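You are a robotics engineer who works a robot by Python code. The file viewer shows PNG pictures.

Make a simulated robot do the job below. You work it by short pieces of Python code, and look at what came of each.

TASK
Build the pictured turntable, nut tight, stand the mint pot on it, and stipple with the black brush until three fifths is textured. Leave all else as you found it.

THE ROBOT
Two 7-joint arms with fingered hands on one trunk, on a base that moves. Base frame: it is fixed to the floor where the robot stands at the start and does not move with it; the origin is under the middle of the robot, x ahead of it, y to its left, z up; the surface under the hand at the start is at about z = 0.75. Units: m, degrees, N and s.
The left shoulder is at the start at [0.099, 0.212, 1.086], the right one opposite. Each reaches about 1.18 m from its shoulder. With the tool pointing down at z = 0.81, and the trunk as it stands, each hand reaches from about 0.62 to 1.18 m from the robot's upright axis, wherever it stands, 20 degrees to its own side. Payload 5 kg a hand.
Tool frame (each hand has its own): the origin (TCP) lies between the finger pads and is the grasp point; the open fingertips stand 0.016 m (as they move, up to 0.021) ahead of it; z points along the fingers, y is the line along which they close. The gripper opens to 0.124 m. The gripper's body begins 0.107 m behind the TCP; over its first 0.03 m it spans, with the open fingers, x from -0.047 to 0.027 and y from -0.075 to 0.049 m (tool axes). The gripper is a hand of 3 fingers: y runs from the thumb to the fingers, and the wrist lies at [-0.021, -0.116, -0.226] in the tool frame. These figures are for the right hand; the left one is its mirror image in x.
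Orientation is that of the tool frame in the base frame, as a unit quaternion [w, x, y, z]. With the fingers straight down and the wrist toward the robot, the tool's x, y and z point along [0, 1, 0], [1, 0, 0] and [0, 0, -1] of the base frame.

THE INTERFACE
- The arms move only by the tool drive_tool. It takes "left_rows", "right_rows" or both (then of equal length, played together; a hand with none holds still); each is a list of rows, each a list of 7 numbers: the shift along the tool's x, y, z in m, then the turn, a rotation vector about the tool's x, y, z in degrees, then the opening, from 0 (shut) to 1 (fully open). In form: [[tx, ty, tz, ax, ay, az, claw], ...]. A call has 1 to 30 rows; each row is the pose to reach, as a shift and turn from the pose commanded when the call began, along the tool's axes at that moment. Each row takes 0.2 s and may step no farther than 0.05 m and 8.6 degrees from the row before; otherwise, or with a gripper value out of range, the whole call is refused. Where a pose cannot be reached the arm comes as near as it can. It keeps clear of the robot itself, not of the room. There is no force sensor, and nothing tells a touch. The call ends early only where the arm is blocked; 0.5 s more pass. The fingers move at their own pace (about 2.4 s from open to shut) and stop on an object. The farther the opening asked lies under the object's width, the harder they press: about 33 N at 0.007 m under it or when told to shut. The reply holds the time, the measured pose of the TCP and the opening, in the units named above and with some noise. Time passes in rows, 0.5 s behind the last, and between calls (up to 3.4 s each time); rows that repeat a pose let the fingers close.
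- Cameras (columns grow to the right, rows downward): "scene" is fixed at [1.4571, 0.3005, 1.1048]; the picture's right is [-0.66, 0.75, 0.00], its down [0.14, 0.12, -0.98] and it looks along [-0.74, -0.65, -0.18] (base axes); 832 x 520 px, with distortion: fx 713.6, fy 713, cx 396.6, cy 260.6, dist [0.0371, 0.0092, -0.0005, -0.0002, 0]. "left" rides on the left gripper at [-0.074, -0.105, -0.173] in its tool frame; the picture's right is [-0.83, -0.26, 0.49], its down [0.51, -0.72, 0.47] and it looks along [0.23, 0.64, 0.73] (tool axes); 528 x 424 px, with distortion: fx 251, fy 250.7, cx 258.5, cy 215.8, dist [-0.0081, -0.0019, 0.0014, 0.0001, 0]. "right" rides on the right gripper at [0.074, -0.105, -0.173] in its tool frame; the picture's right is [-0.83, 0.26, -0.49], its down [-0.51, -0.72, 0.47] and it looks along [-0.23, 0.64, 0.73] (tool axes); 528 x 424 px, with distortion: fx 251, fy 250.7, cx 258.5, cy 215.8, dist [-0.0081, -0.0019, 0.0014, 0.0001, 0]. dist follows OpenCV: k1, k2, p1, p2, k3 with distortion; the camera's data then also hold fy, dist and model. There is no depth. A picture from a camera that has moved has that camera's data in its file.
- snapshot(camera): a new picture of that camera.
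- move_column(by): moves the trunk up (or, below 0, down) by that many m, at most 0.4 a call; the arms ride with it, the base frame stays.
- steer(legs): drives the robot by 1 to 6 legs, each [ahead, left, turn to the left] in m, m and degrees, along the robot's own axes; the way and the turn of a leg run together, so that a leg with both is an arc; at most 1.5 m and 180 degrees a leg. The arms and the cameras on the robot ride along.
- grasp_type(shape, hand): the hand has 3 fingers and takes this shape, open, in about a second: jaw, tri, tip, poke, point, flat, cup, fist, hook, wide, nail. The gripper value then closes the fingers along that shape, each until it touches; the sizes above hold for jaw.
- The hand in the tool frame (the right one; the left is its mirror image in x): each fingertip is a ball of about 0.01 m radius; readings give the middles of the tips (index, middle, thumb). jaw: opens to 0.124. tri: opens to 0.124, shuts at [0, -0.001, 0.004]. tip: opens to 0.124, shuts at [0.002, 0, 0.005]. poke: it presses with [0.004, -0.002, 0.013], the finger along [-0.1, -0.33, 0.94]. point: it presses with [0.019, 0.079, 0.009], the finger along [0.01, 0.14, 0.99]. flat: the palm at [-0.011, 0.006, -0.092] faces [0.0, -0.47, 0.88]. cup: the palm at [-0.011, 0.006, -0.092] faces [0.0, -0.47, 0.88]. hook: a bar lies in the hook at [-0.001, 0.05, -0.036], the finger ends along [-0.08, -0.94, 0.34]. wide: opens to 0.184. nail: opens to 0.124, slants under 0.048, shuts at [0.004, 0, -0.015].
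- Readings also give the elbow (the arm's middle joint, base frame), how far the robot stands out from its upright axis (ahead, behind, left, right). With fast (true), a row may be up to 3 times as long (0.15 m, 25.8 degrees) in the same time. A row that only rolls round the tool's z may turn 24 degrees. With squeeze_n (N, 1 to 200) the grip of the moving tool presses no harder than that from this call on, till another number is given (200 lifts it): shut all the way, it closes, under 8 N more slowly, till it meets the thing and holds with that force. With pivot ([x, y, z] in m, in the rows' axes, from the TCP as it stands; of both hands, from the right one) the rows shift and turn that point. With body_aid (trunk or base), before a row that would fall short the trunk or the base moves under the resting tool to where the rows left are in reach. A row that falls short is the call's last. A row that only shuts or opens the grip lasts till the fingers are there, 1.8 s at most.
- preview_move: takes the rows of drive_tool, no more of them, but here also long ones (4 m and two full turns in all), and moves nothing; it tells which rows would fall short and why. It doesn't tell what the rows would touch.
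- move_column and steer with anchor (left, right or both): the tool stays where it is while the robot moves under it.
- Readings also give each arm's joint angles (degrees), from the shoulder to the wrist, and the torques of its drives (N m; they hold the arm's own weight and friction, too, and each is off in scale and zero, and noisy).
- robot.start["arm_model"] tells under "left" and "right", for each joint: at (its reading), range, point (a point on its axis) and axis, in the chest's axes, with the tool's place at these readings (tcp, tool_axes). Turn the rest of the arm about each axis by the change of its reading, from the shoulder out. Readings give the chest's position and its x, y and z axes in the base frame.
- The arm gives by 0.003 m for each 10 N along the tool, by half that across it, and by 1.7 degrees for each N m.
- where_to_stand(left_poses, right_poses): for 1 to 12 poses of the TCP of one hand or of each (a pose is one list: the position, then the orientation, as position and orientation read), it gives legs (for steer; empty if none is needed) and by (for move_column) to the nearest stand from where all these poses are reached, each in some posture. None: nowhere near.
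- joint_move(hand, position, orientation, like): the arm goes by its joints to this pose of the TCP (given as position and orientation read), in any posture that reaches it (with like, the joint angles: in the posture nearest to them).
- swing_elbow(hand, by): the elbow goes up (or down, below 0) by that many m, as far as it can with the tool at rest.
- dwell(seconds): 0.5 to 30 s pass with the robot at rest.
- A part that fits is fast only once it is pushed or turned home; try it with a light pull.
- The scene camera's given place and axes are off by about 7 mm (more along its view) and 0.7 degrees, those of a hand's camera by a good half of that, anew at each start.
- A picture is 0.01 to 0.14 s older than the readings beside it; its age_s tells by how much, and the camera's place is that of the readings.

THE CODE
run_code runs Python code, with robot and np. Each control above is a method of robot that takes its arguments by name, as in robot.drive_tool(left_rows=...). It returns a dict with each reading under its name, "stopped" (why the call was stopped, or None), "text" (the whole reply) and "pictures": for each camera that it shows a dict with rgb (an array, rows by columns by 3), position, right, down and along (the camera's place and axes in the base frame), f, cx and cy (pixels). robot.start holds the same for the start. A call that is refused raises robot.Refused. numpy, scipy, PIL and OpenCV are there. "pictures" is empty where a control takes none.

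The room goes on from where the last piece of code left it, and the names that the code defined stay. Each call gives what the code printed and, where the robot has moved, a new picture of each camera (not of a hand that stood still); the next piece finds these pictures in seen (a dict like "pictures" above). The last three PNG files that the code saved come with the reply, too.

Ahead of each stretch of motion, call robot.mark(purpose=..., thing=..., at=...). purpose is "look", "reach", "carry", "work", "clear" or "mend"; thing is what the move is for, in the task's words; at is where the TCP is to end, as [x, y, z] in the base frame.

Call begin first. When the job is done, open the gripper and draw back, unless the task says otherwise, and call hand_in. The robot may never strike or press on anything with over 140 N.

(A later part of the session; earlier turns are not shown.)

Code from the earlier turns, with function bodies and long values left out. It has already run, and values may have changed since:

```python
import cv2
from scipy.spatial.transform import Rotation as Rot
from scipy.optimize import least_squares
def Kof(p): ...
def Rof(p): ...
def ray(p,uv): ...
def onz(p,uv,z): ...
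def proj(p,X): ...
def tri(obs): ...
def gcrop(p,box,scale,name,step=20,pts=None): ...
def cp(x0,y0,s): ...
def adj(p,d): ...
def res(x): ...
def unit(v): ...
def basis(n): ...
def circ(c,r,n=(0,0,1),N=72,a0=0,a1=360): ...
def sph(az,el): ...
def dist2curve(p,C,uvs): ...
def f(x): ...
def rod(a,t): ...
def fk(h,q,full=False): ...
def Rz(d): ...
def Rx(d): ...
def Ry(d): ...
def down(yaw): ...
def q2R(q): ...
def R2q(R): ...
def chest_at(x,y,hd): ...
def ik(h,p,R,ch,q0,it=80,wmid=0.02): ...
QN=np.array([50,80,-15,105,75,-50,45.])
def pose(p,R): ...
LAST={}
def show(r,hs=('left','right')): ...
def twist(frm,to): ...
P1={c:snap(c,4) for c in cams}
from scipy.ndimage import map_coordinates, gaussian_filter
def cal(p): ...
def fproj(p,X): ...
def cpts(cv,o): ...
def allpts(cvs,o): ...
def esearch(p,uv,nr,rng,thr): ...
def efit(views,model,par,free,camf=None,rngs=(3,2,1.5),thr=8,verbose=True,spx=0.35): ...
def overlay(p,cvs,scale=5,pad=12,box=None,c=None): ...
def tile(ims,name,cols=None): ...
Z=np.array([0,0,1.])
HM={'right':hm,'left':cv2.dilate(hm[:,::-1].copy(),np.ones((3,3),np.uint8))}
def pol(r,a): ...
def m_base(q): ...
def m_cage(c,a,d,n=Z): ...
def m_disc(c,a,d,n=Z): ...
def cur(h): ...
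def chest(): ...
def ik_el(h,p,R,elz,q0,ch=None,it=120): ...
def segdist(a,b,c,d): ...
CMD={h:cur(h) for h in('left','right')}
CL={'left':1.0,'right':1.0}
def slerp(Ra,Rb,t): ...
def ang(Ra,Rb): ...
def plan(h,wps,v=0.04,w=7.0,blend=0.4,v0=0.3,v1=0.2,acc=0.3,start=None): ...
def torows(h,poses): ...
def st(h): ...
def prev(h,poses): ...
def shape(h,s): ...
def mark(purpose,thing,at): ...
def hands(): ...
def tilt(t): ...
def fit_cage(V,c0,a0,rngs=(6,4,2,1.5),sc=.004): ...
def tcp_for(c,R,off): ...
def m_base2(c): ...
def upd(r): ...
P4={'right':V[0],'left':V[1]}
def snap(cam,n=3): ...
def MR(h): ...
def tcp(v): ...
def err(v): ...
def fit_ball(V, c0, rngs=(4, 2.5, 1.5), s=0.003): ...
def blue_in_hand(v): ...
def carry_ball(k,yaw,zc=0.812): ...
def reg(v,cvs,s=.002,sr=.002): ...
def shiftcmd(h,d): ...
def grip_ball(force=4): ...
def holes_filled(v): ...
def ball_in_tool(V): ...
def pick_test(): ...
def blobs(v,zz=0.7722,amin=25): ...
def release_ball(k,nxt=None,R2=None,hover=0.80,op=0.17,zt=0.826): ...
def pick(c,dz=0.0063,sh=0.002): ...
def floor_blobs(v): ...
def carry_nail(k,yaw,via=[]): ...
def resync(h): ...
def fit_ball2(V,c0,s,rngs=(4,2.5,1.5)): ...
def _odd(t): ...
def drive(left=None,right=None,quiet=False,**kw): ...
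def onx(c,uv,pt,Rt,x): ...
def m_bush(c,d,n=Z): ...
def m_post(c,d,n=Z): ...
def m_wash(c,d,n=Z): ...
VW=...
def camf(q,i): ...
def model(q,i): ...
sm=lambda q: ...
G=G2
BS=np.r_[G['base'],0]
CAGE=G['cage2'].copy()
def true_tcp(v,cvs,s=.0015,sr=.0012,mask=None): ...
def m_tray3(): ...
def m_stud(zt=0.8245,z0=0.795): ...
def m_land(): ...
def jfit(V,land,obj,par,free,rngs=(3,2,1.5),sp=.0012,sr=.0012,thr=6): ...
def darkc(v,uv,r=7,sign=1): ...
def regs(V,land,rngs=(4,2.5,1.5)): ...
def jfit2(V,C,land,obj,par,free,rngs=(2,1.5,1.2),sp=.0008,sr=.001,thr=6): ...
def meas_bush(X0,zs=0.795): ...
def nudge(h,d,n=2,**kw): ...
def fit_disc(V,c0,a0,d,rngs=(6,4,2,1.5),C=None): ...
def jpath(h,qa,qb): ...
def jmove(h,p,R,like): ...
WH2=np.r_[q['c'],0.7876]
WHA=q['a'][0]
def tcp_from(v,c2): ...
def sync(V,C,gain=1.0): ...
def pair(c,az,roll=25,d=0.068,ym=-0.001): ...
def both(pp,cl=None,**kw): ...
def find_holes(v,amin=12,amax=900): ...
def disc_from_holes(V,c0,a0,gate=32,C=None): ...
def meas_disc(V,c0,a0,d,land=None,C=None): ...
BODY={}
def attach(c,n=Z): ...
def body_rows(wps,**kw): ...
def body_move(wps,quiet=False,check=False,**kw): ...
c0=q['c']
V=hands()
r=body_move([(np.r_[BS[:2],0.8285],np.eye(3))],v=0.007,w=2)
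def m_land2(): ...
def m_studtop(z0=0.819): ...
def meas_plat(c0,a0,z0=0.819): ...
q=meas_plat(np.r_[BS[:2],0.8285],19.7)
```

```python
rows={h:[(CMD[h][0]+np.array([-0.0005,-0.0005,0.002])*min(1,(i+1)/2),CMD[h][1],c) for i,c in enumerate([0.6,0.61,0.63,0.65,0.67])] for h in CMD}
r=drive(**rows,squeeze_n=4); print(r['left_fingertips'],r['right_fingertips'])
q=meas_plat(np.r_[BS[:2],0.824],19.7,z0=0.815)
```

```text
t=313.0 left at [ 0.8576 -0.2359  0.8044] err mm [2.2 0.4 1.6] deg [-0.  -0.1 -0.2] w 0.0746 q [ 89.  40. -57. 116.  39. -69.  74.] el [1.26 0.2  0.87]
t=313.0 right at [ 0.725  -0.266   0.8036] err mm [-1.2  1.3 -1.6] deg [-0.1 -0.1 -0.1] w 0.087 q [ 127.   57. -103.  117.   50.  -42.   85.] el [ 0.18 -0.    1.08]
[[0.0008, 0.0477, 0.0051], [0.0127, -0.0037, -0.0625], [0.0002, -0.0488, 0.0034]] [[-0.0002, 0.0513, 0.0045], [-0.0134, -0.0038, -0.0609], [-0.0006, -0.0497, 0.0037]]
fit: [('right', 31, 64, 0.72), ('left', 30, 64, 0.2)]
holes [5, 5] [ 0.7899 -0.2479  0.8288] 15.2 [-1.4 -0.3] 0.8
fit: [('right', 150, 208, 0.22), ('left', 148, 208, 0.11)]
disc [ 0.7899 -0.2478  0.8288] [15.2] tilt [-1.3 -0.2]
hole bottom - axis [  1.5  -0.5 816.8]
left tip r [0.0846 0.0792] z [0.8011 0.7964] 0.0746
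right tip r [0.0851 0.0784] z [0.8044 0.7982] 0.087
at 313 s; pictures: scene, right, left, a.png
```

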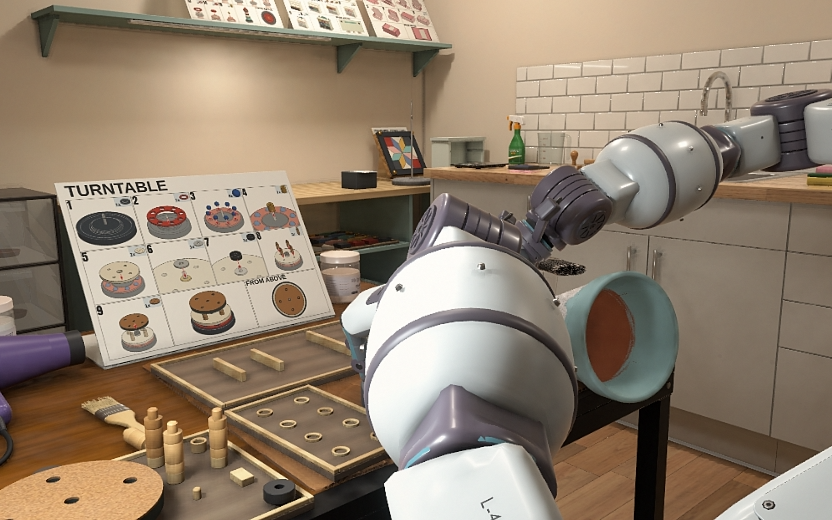

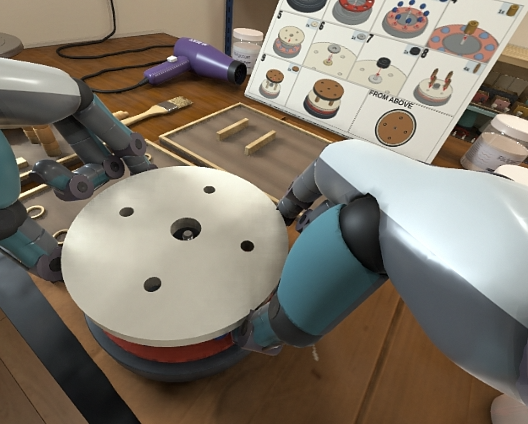

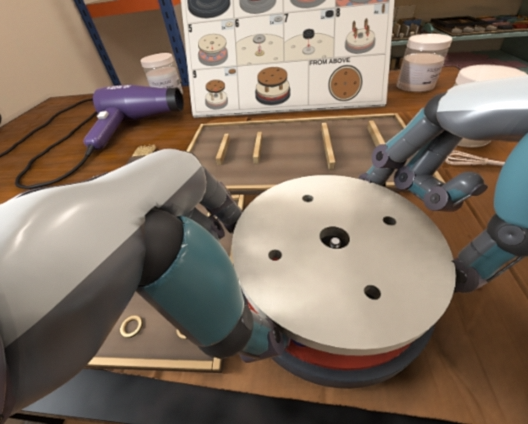

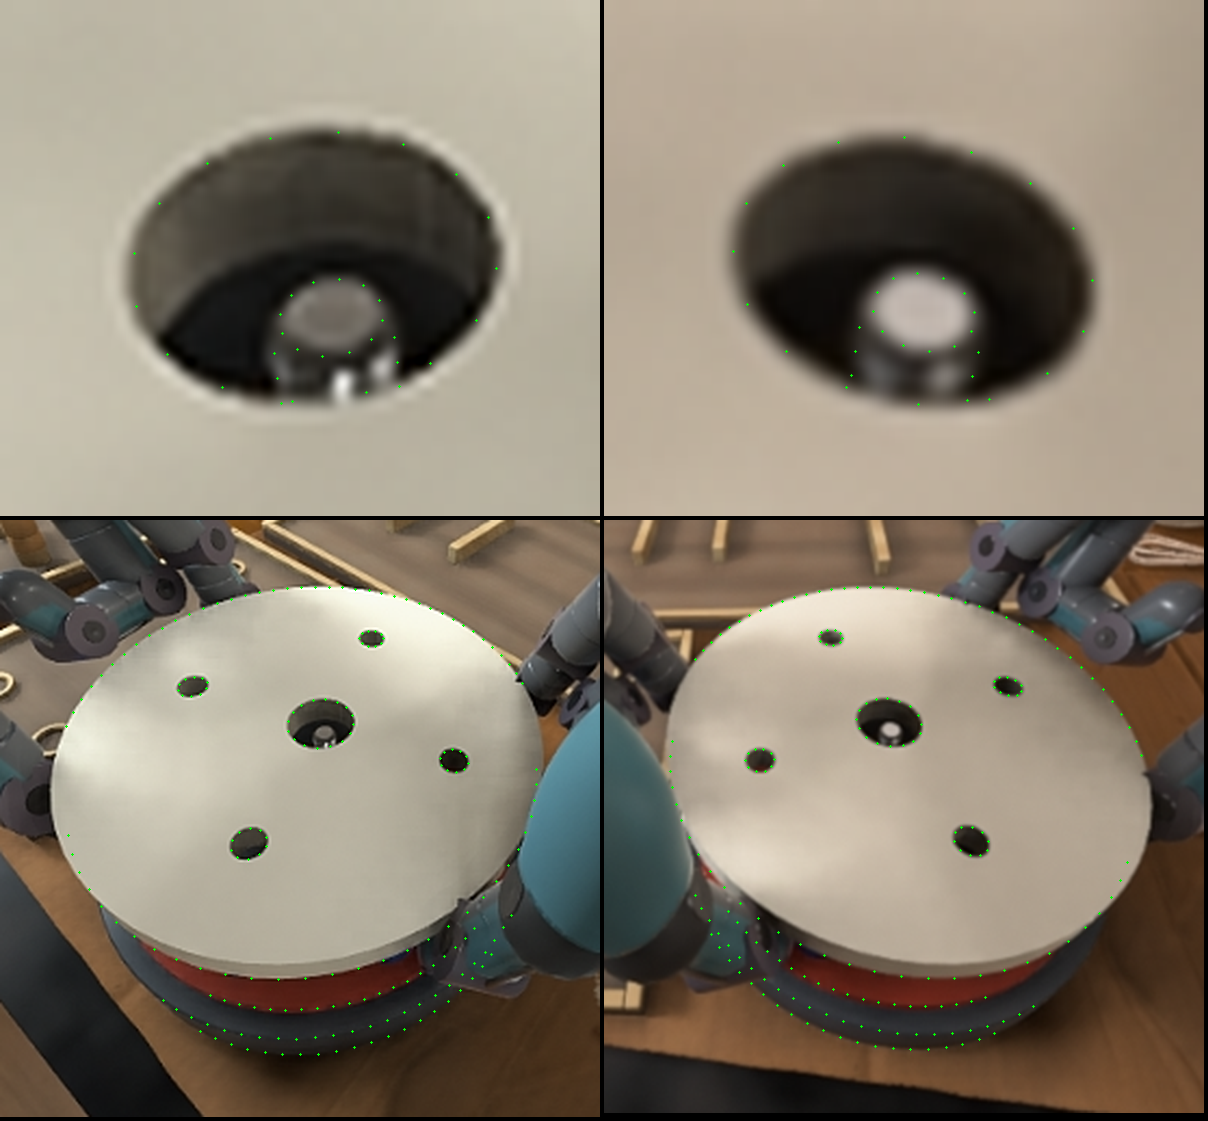

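```python
rows={h:[(CMD[h][0]+np.array([-0.0015,0.0004,0.0])*min(1,(i+1)/2),CMD[h][1],c) for i,c in enumerate([0.69,0.71,0.73,0.75])] for h in CMD}
r=drive(**rows,quiet=True); print(r['left_fingertips'],r['right_fingertips'])
q=meas_plat(np.r_[BS[:2],0.822],14,z0=0.815)
```

```text
[[-0.0006, 0.0566, 0.0057], [0.0127, -0.0056, -0.058], [-0.0002, -0.0583, 0.0042]] [[0.0001, 0.0583, 0.0058], [-0.0118, -0.0044, -0.0618], [-0.0006, -0.0565, 0.0041]]
fit: [('right', 33, 64, 0.42), ('left', 26, 64, 0.25)]
holes [5, 5] [ 0.789  -0.2464  0.8221] 16.5 [ 1.9 -8.8] 0.5
fit: [('right', 160, 208, 0.16), ('left', 145, 208, 0.11)]
disc [ 0.7887 -0.247   0.8214] [16.5] tilt [ 2.  -8.6]
hole bottom - axis [ -0.4   2.1 809.5]
left tip r [0.0878 0.0836] z [0.8017 0.7952] 0.0982
right tip r [0.0898 0.0838] z [0.8038 0.7974] 0.0983
at 319 s; pictures: scene, right, left, a.png
```

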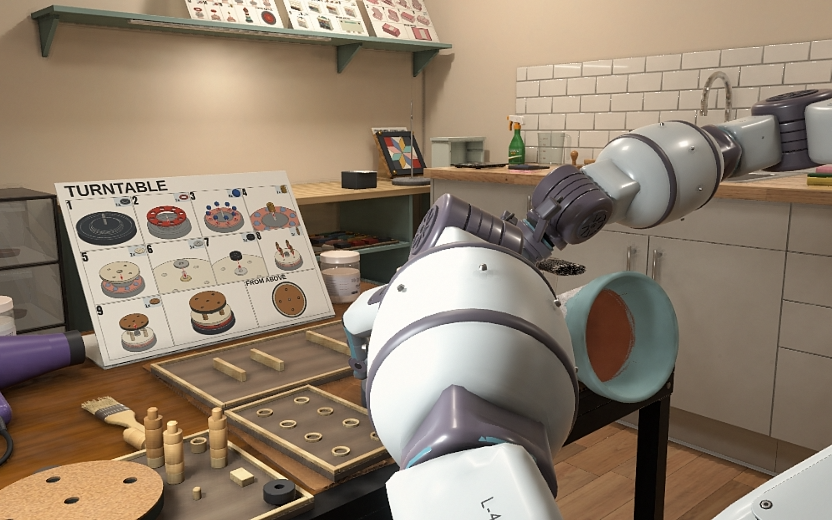

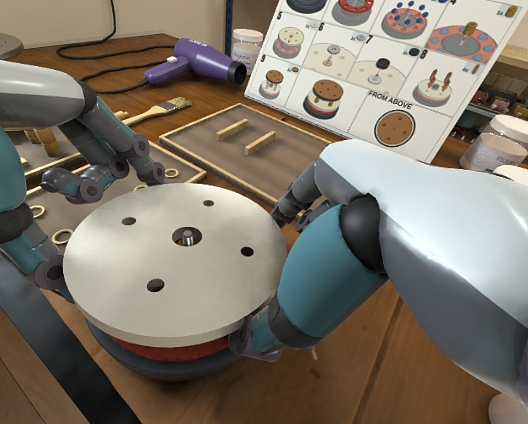

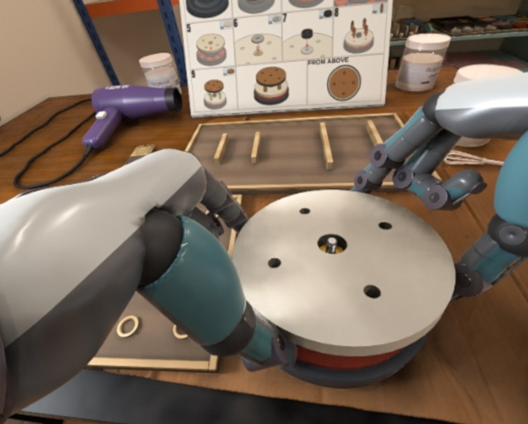

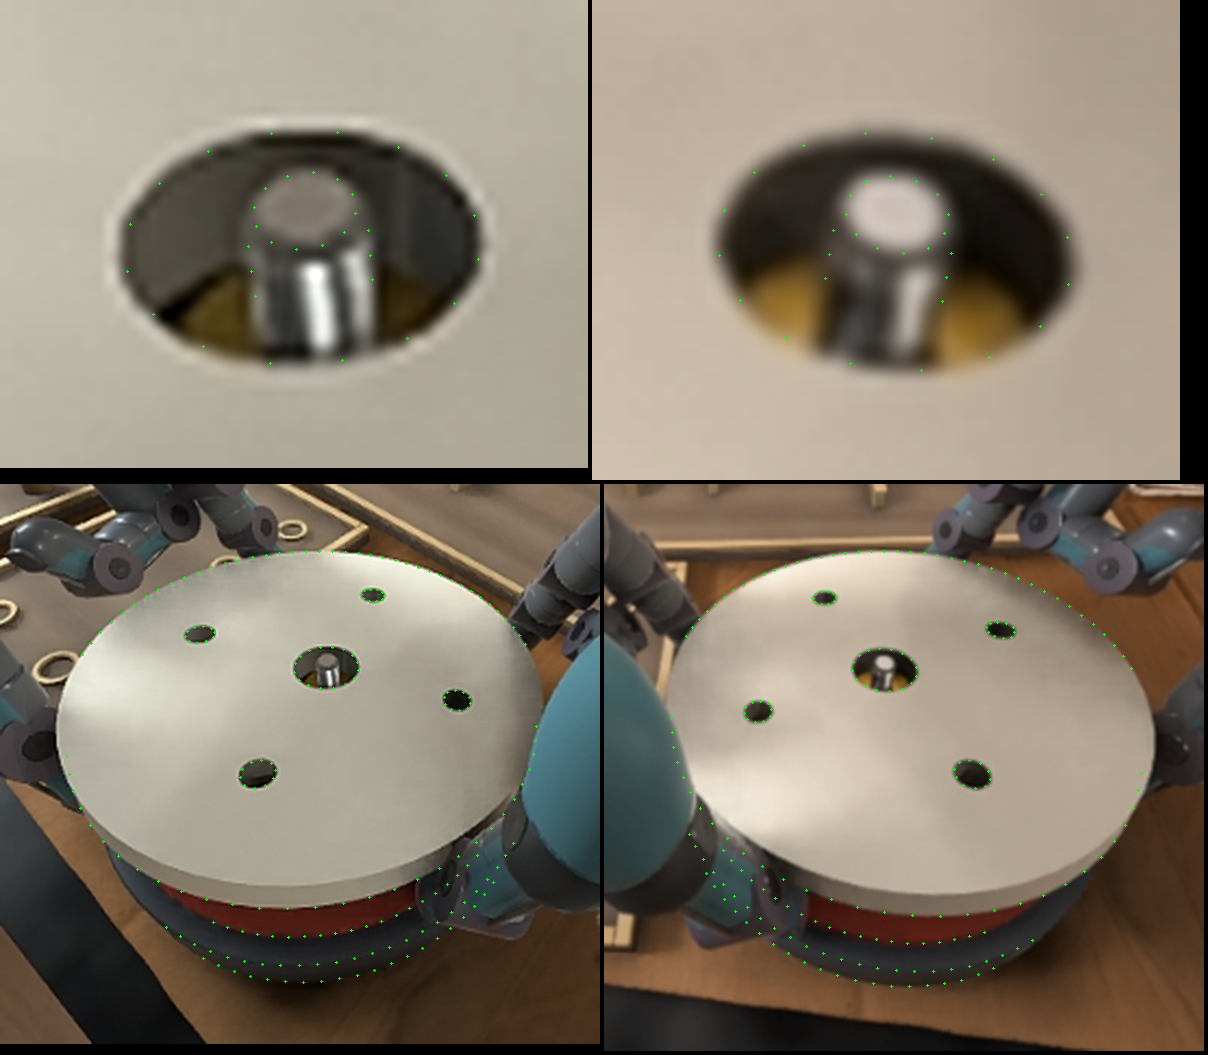

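```python
mark('work','white platter',CMD['left'][0])
rows={h:[(CMD[h][0]+np.array([0.0005,-0.0024,0.0])*min(1,(i+1)/3),CMD[h][1],c) for i,c in enumerate([0.75,0.75,0.75,0.75,0.77,0.79,0.81])] for h in CMD}
r=drive(**rows,quiet=True); print(r['left_fingertips'],r['right_fingertips'])
q=meas_plat(np.r_[BS[:2],0.816],16,z0=0.815)
```

```text
[[-0.0006, 0.0601, 0.0045], [0.0127, -0.0056, -0.058], [0.0001, -0.0625, 0.0027]] [[0.0, 0.0601, 0.0054], [-0.0124, -0.005, -0.0643], [-0.0007, -0.0571, 0.0037]]
fit: [('right', 30, 64, 0.25), ('left', 26, 64, 0.23)]
holes [5, 5] [ 0.7891 -0.2494  0.816 ] 17.0 [ 5.2 -8.1] 0.8
fit: [('right', 157, 208, 0.19), ('left', 148, 208, 0.12)]
disc [ 0.7893 -0.2501  0.8151] [17.] tilt [ 5.2 -7.7]
hole bottom - axis [ -0.4  -1.3 803.2]
left tip r [0.0923 0.0854] z [0.803  0.7961] 0.0993
right tip r [0.093  0.0829] z [0.8043 0.7977] 0.0988
at 323 s; pictures: scene, left, a.png
```

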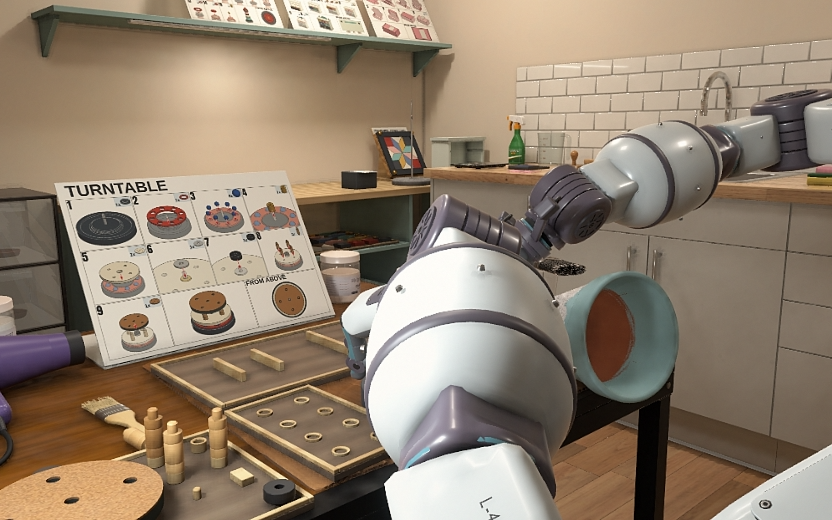

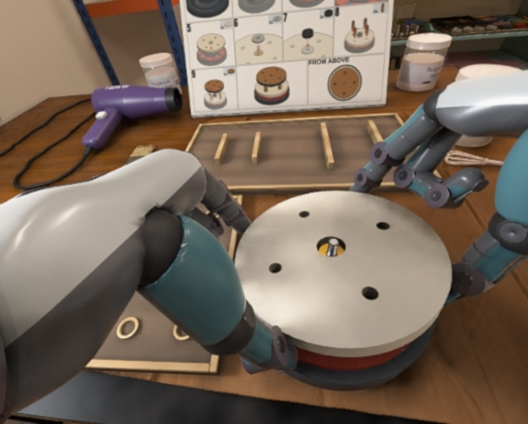

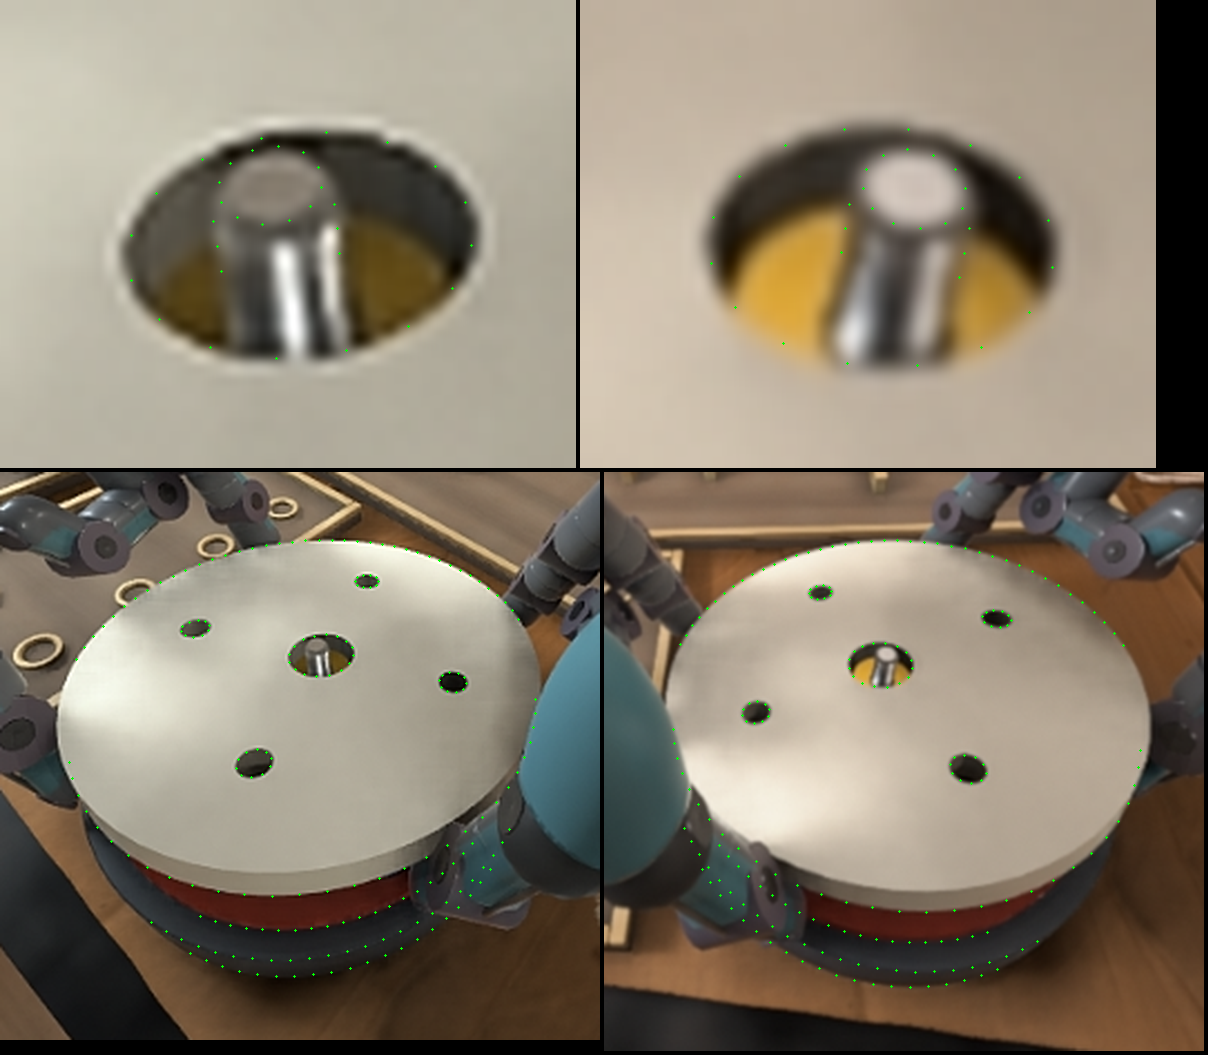

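```python
u=pol(1,13.5)
rows={h:[(CMD[h][0]+(s*u*0.016+np.array([0,0.003,0.001]))*(i+1)/5,CMD[h][1],c) for i,c in enumerate([0.83,0.86,0.89,0.92,0.95])] for h,s in(('left',1),('right',-1))}
r=drive(**rows,quiet=True,squeeze_n=20)
q=meas_plat(np.r_[BS[:2],0.806],17,z0=0.81)
```

```text
fit: [('right', 29, 64, 0.46), ('left', 28, 64, 0.24)]
holes [5, 4] [ 0.7888 -0.2484  0.806 ] 14.6 [-0.  -0.2] 0.8
fit: [('right', 170, 208, 0.22), ('left', 157, 208, 0.13)]
disc [ 0.7885 -0.2491  0.8056] [14.5] tilt [-0.   0.1]
hole bottom - axis [ -0.1  -1.8 793.6]
left tip r [0.1081 0.1041] z [0.8041 0.7971] 0.1151
right tip r [0.1077 0.1039] z [0.8073 0.7983] 0.1129
at 324 s; pictures: scene, right, left, a.png
```

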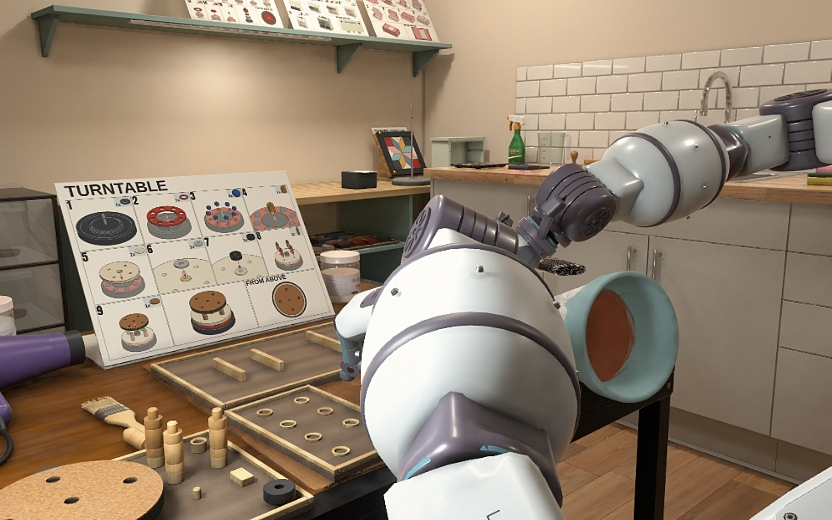

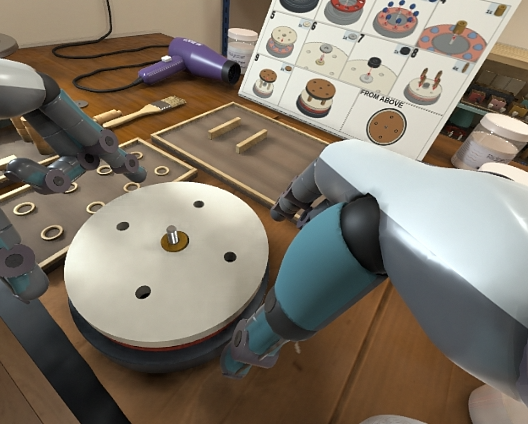

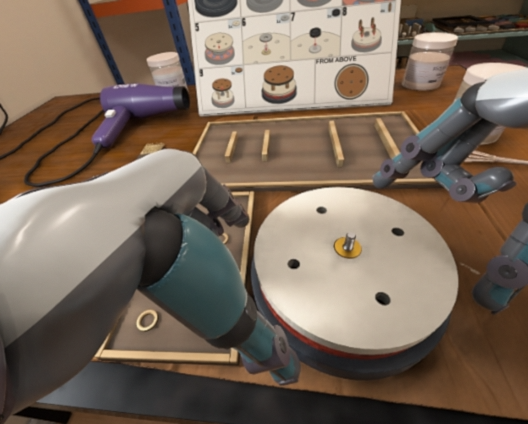

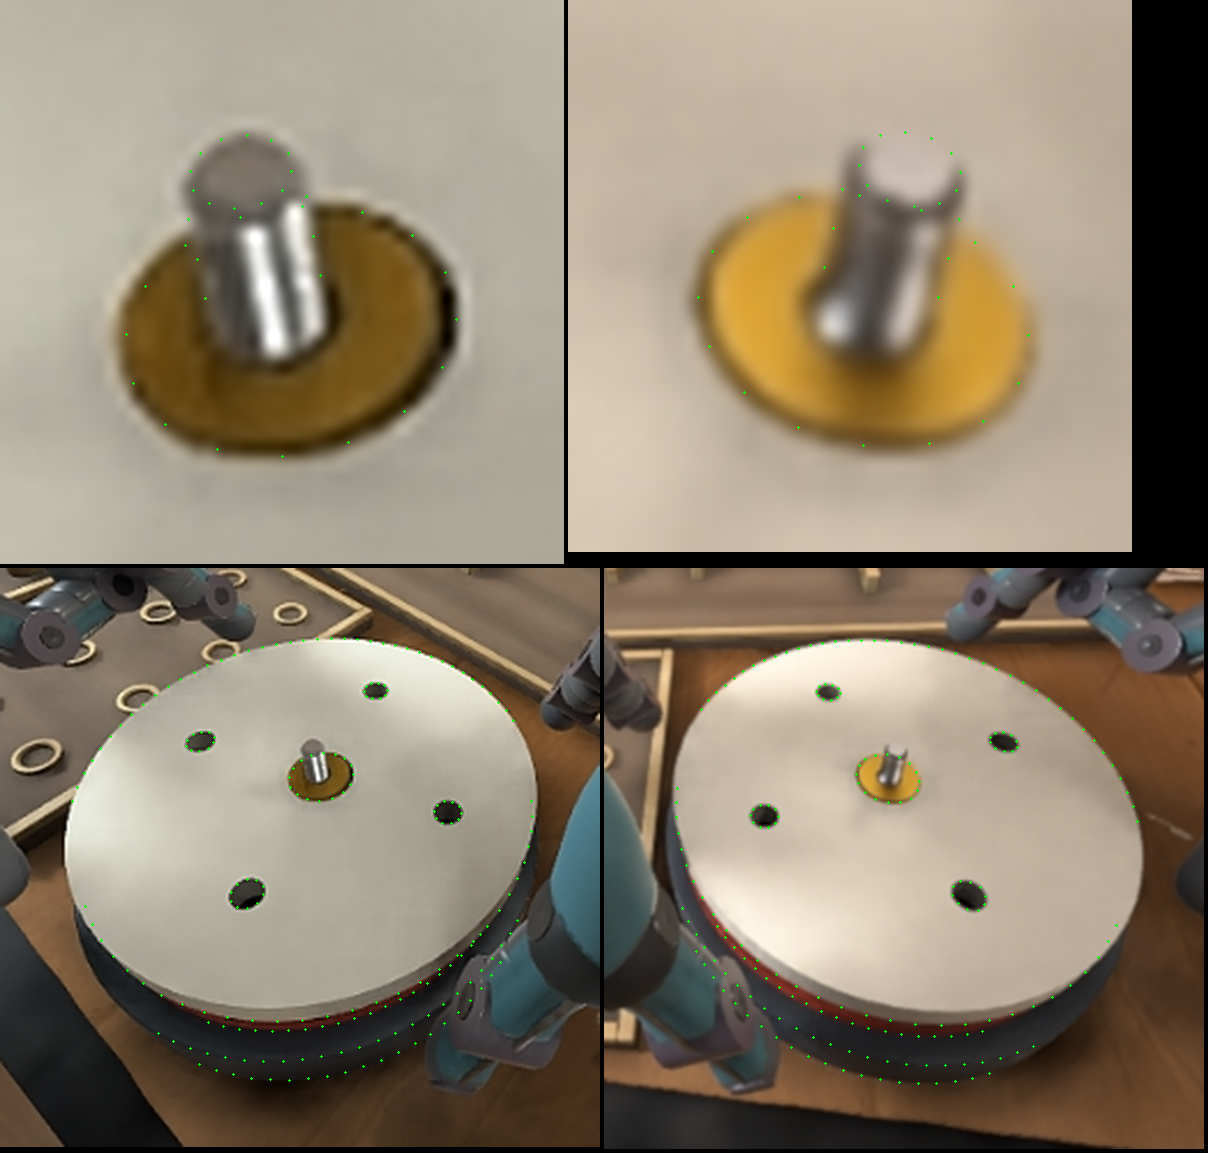

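```python
PLAT=q['c'].copy(); PLATA=q['a'][0]
gcrop(P4['right'],(70,20,230,130),8,'a.png',step=10)
gcrop(P1['right'],(130,20,230,90),10,'b.png',step=10)
WASH=G['wash'].copy()
ql=np.array(LAST['left_joint angles'])
for yw in (-20,-40,-120,-135,-150,-165):
    q_,e,m,el=ik('left',np.r_[WASH[:2],0.747],down(yw),chest(),QN); print(yw,q_.round(0),round(e,4),round(m),el.round(2))
```

```text
-20 [106.  24. -61.  56.  27. -91.  82.] 0.0 24 [1.16 0.07 0.95]
-40 [103.  28. -58.  63.  29. -82.  65.] 0.0 33 [1.19 0.1  0.93]
-120 [102.  29. -45.  47.  74. -68. -37.] 0.0 45 [1.2  0.1  0.93]
-135 [107.  24. -44.  34.  80. -74. -59.] 0.0 32 [1.17 0.07 0.96]
-150 [112.  19. -40.  20.  79. -83. -80.] 0.0107 18 [1.13 0.04 1.  ]
-165 [113.  18. -44.  19.  82. -91. -92.] 0.0399 17 [1.13 0.04 1.  ]
at 324 s; pictures: a.png, b.png
```

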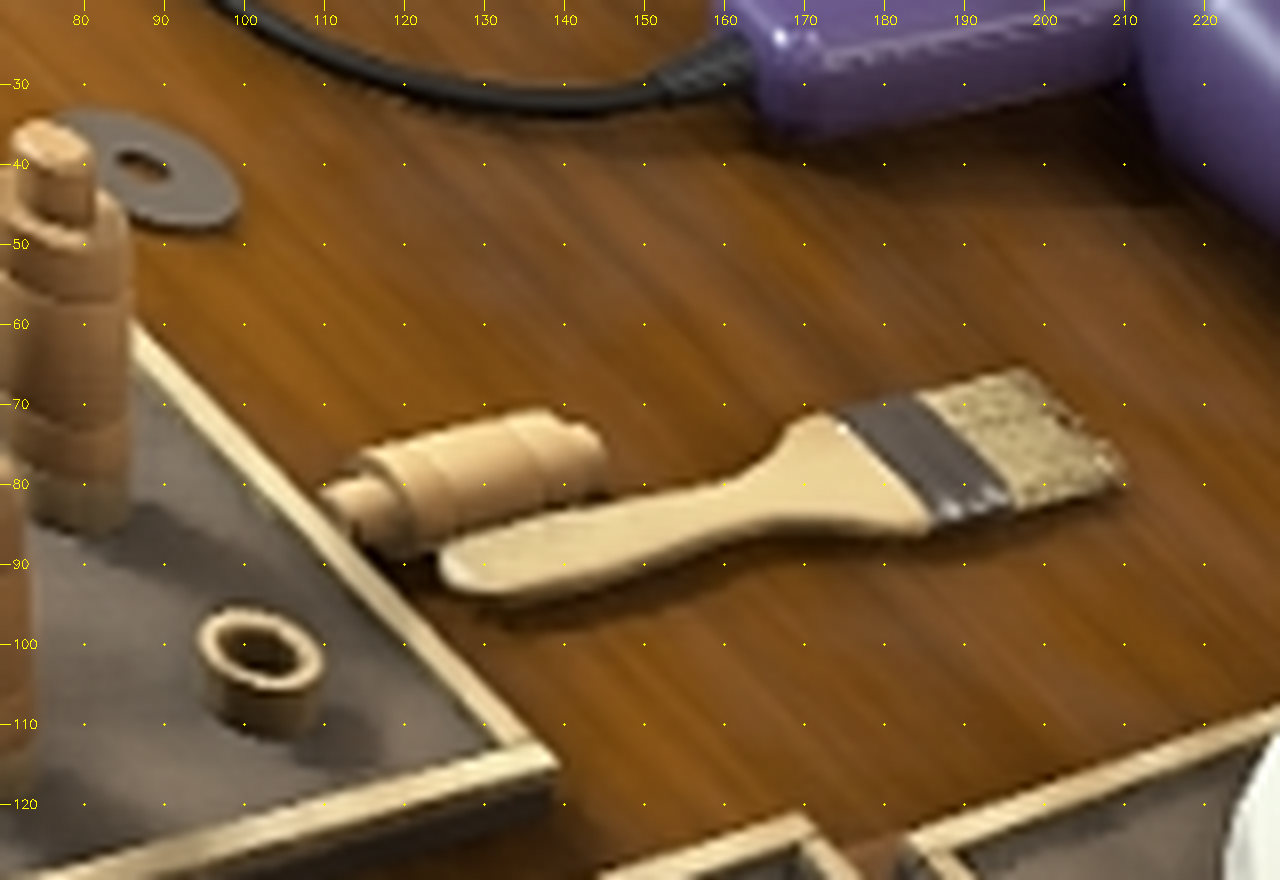

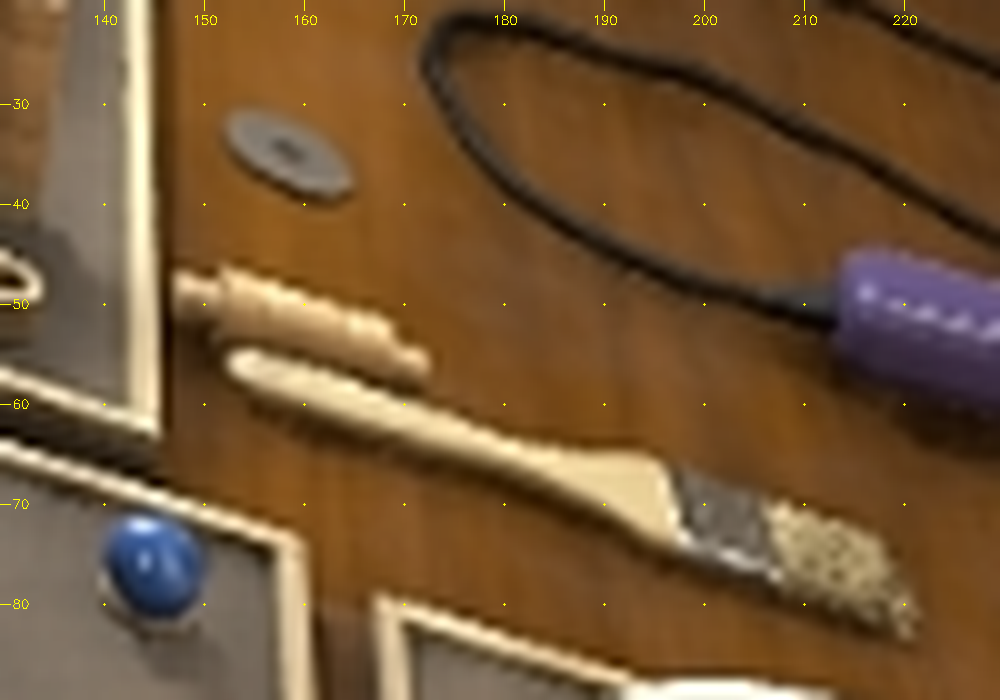

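```python
CR={i:camf(G,i) for i in range(12)}
c=CR[3]
for nm,uv,z in [('cord',(172.5,26),0.753),('cord',(176,36),0.753),('cord',(185,43),0.753),('cord',(200,49),0.753),('tray edge',(145.5,25),0.7617),('tray corner',(145.5,63),0.7617),('handle end',(152.5,56),0.758),('handle',(172,62),0.758)]: print(nm,onz(c,uv,z))
def m_lpost(c,az,el=0):
    c=np.array(c); a=sph(az,el); return [('l',c-a*0.018,c+a*0.018,0.0089,9),('l',c+a*0.0225,c+a*0.029,0.0048,3),('l',c-a*0.029,c-a*0.0225,0.0048,3),('c',c+a*0.021,a,0.0089,'all',14),('c',c-a*0.021,a,0.0089,'all',14),('c',c+a*0.031,a,0.0042,'all',8),('c',c-a*0.031,a,0.0042,'all',8)]
a=onz(c,(147,49),0.7595); b=onz(c,(172.5,56),0.7595); print(a,b,np.linalg.norm(a-b))
ids=[1,3,8,9,0]
q=efit([VW[i] for i in ids],lambda q,i:m_lpost(q['c'],q['a'][0]),dict(c=(a+b)/2,a=[np.degrees(np.arctan2(*(a-b)[[1,0]]))]),dict(c=[.003,.003,.0005],a=4),camf=lambda q,i:CR[ids[i]]); LP=q['c'].copy(); LPA=q['a'][0]; print(LP,LPA)
tile([overlay(VW[i],m_lpost(LP,LPA),10,pad=10,c=CR[i]) for i in (3,8,0)],'a.png')
```

```text
cord [ 1.2553 -0.4743  0.753 ]
cord [ 1.2089 -0.4757  0.753 ]
cord [ 1.189  -0.4973  0.753 ]
cord [ 1.1847 -0.5409  0.753 ]
tray edge [ 1.1928 -0.3926  0.7617]
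tray corner [ 1.0331 -0.3717  0.7617]
handle end [ 1.0739 -0.3933  0.758 ]
handle [ 1.0726 -0.4393  0.758 ]
[ 1.0932 -0.3833  0.7595] [ 1.0964 -0.4444  0.7595] 0.06119492707066182
fit: [('right', 59, 74, 0.44), ('right', 61, 74, 0.66), ('right', 64, 74, 0.29), ('right', 62, 74, 0.39), ('scene', 51, 74, 0.42)]
[ 1.0935 -0.4136  0.7591] 89.19278282086516
at 324 s; pictures: a.png
```

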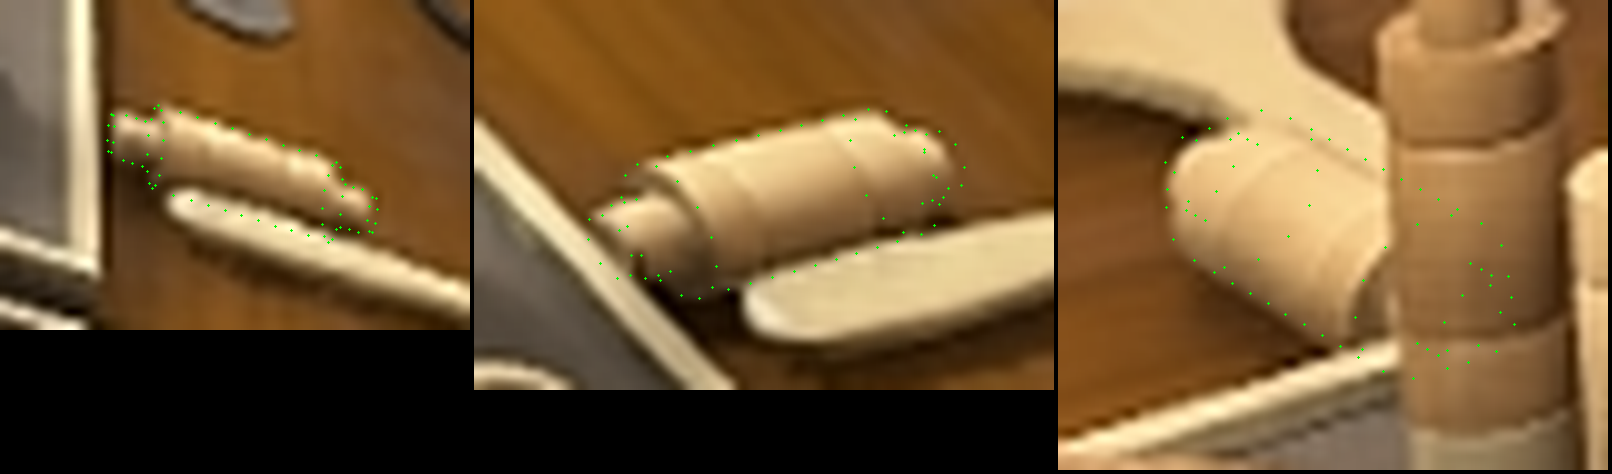

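```python
OBSR=(np.array([0.66,-0.37,0.85]),down(-35)@Ry(10))
Rn=down(-25); gw=np.r_[WASH[:2],0.7445]-Rn@np.array([-0.0035,-0.0005,0])
mark('reach','washer',gw)
shape('left','nail')
p,R=CMD['left']; pr,Rr=CMD['right']
pll=plan('left',[(p+[0.02,0.004,0.075],R,0.9),((1.08,-0.37,0.89),down(-45),0.5),(gw+Z*0.10,Rn,0.34),(gw+Z*0.028,Rn,0.34)],v=0.045,v1=0.12)
plr=plan('right',[(pr+[-0.02,-0.005,0.05],Rr),(OBSR[0],OBSR[1],1.0)],v=0.03)
prev('left',pll); prev('right',plr)
r=drive(left=pll,right=plr,squeeze_n=20); print(r['left_fingertips'])
v=snap('left')
q=jfit([v],lambda i:m_wash(WASH,G['washd']),lambda q,i:[],{},{},rngs=(5,3,1.5),sp=.002,sr=.0008); sync([v],q['_cams'],0)
tile([overlay(v,m_wash(WASH,G['washd']),7,pad=45,c=q['_cams'][0])],'a.png')
```

```text
left nail 0.1152 [[-0.0004, 0.0708, 0.0027], [0.0127, -0.0056, -0.058], [0.0, -0.0723, 0.0026]]
every row is in reach
left fingertips at the last pose, as now bent (base frame): [[1.252, -0.452, 0.77], [1.189, -0.408, 0.83], [1.123, -0.391, 0.771]]
every row is in reach
right fingertips at the last pose, as now bent (base frame): [[0.716, -0.406, 0.845], [0.643, -0.383, 0.903], [0.603, -0.327, 0.846]]
t=328.8 left at [ 1.1858 -0.421   0.7739] err mm [-2.   1.   1.4] deg [-0.2  0.  -0.3] w 0.0412 q [108.  27. -64.  61.  30. -90.  79.] el [1.18 0.08 0.96]
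t=328.8 right at [ 0.6592 -0.3678  0.8503] err mm [-0.8  2.2  0.3] deg [0.1 0.2 0. ] w 0.1235 q [131.  51. -99.  87. 109. -50. -10.] el [ 0.23 -0.03  1.11]
[[-0.0045, 0.0317, -0.0138], [0.013, -0.0044, -0.0563], [-0.0028, -0.0322, -0.0162]]
fit: [('left', 36, 40, 0.18)]
left true-cmd [0.5 2.5 0.1] [-0.07  0.02 -0.26]
at 329 s; pictures: scene, right, left, a.png
```

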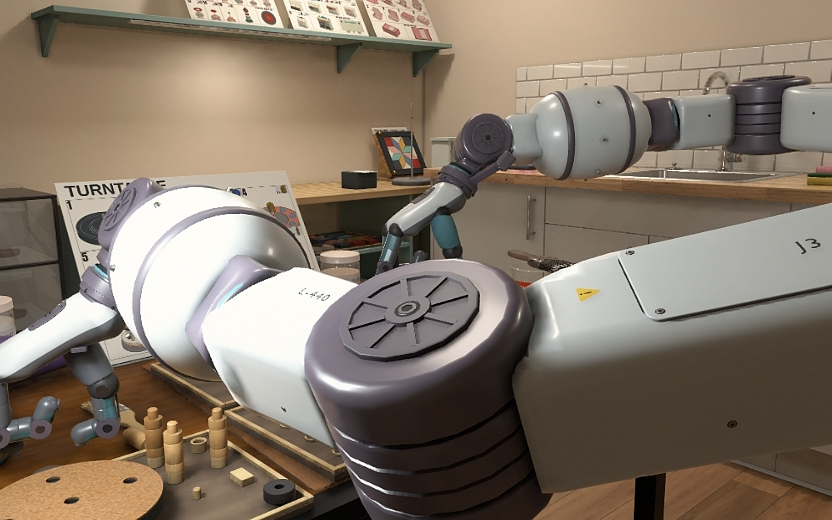

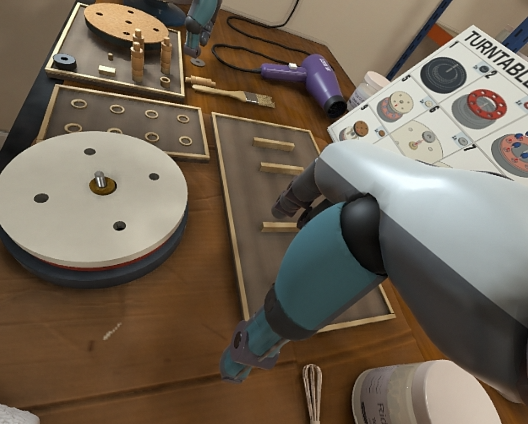

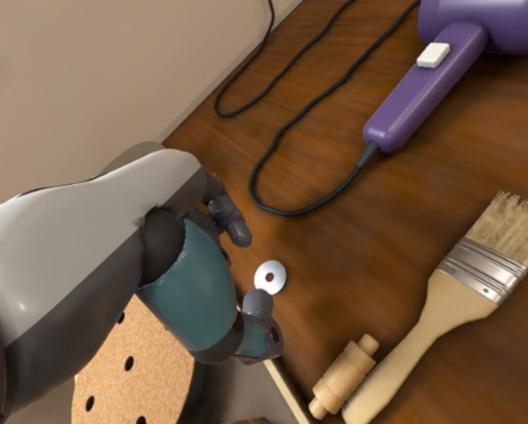

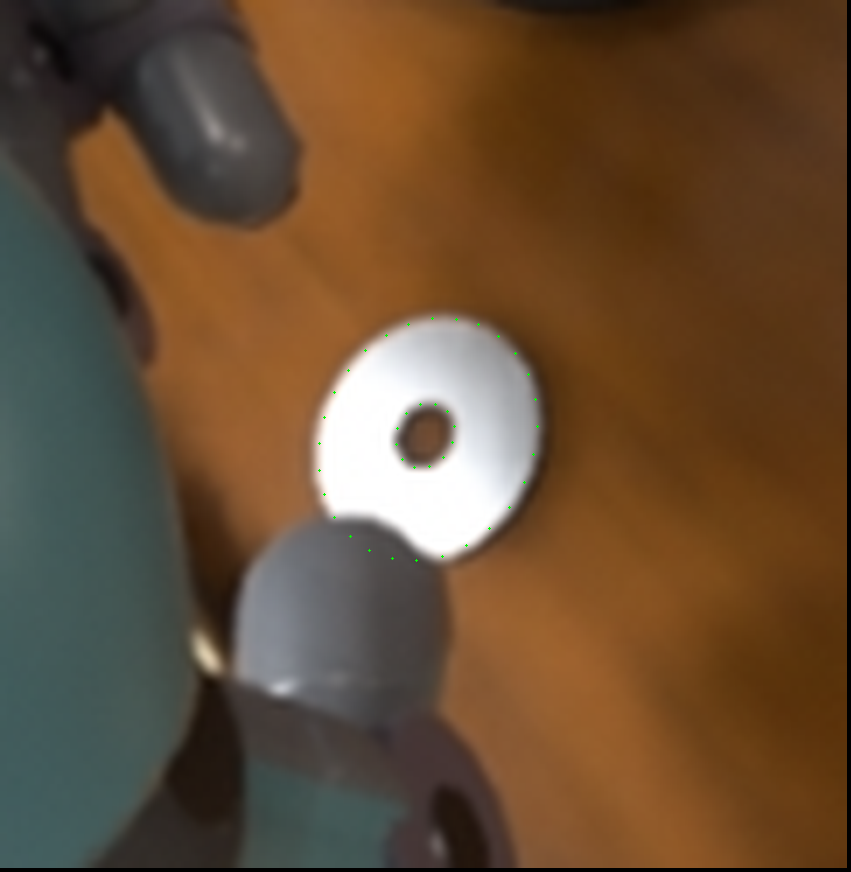

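```python
P8={'left':v,'right':snap('right')}; C8=q['_cams'][0]
shiftcmd('left',[0.0,0.002,0.0003])
drive(left=plan('left',[(gw+Z*0.012,Rn),(gw,Rn)],v=0.01,v1=0.15),quiet=True)
v=snap('left')
q=jfit([v],lambda i:m_wash(WASH,G['washd']),lambda q,i:[],{},{},rngs=(5,3,1.5),sp=.002,sr=.0008); sync([v],q['_cams'],0)
X,R=tcp_from(v,q['_cams'][0]); print('washer in tool',R.T@(WASH-X),LAST['left_fingertips'])
sc_=snap('scene'); gcrop(sc_,(0,380,160,500),6,'b.png',step=0)
tile([overlay(v,m_wash(WASH,G['washd']),7,pad=35,c=q['_cams'][0])],'a.png')
```

```text
fit: [('left', 40, 40, 0.21)]
left true-cmd [2.1 0.5 0.4] [-0.22  0.01 -0.29]
washer in tool [-0.0049 -0.0021 -0.008 ] [[-0.0037, 0.0313, -0.015], [0.0129, -0.004, -0.0571], [-0.0028, -0.0322, -0.0162]]
at 330 s; pictures: scene, left, b.png, a.png
```

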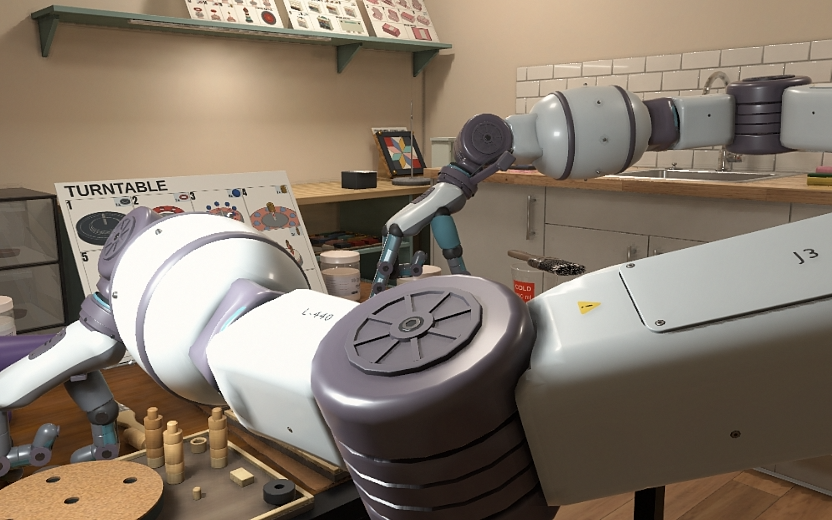

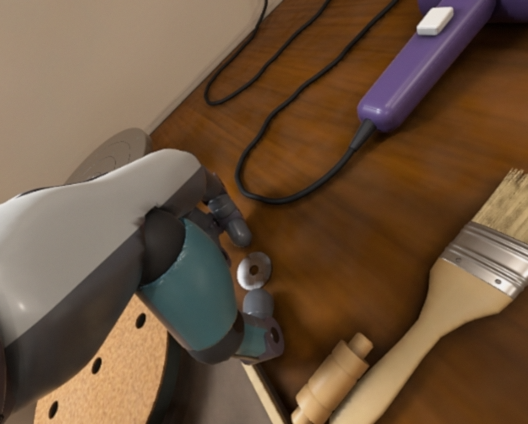

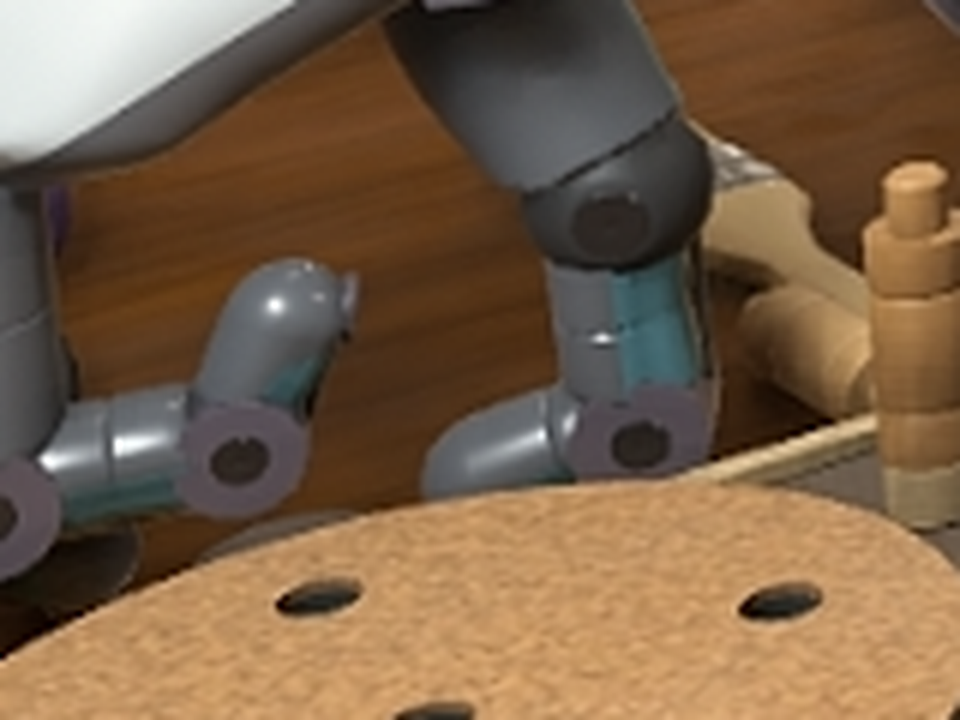

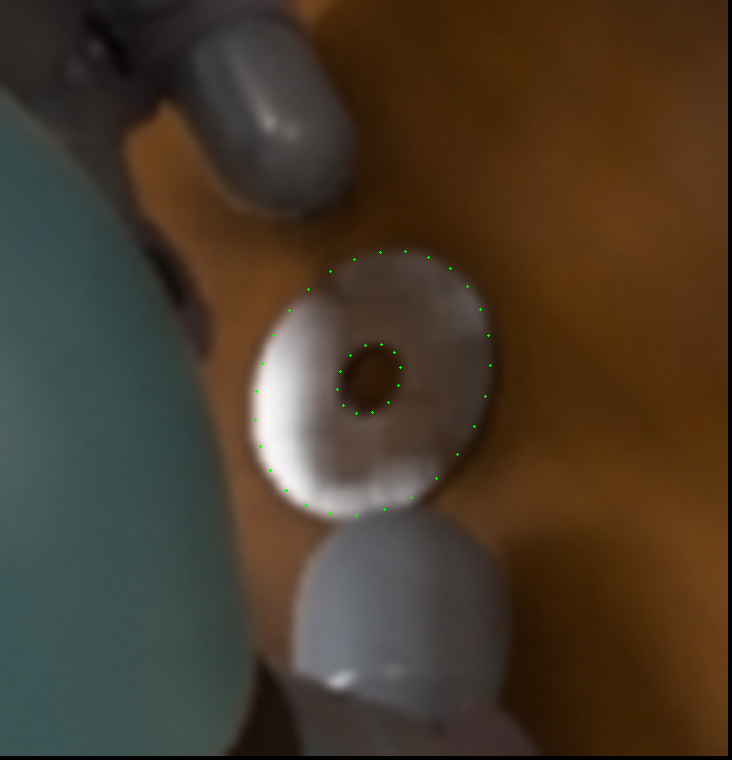

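```python
p,R=CMD['left']; g=p+R@np.array([-0.0012,-0.0013,0.0015])
r=drive(left=[(g,R,0.34),(g,R,0.34),(g,R,0.0)],squeeze_n=5,quiet=True); print(r['left_fingertips'],r['left_width'])
mark('carry','washer',[BS[0],BS[1],0.81])
r=drive(left=[(g+Z*d,R,0.0) for d in (0.004,0.012,0.02,0.028,0.036)],quiet=True); print(r['left_fingertips'],r['left_width'])
v=snap('left'); pt,Rt=tcp(v); sc_=snap('scene'); gcrop(sc_,(0,370,160,490),6,'b.png',step=0)
tile([overlay(v,m_wash(pt+Rt@np.array([-0.0037,-0.0008,-0.009]),G['washd']),7,pad=35)],'a.png')
```

```text
[[-0.0048, 0.0207, -0.0139], [0.0129, -0.004, -0.0571], [-0.003, -0.0245, -0.0164]] 0.0251
[[-0.0048, 0.0207, -0.0139], [0.0129, -0.0046, -0.065], [-0.003, -0.0245, -0.0164]] 0.0238
at 334 s; pictures: scene, left, b.png, a.png
```

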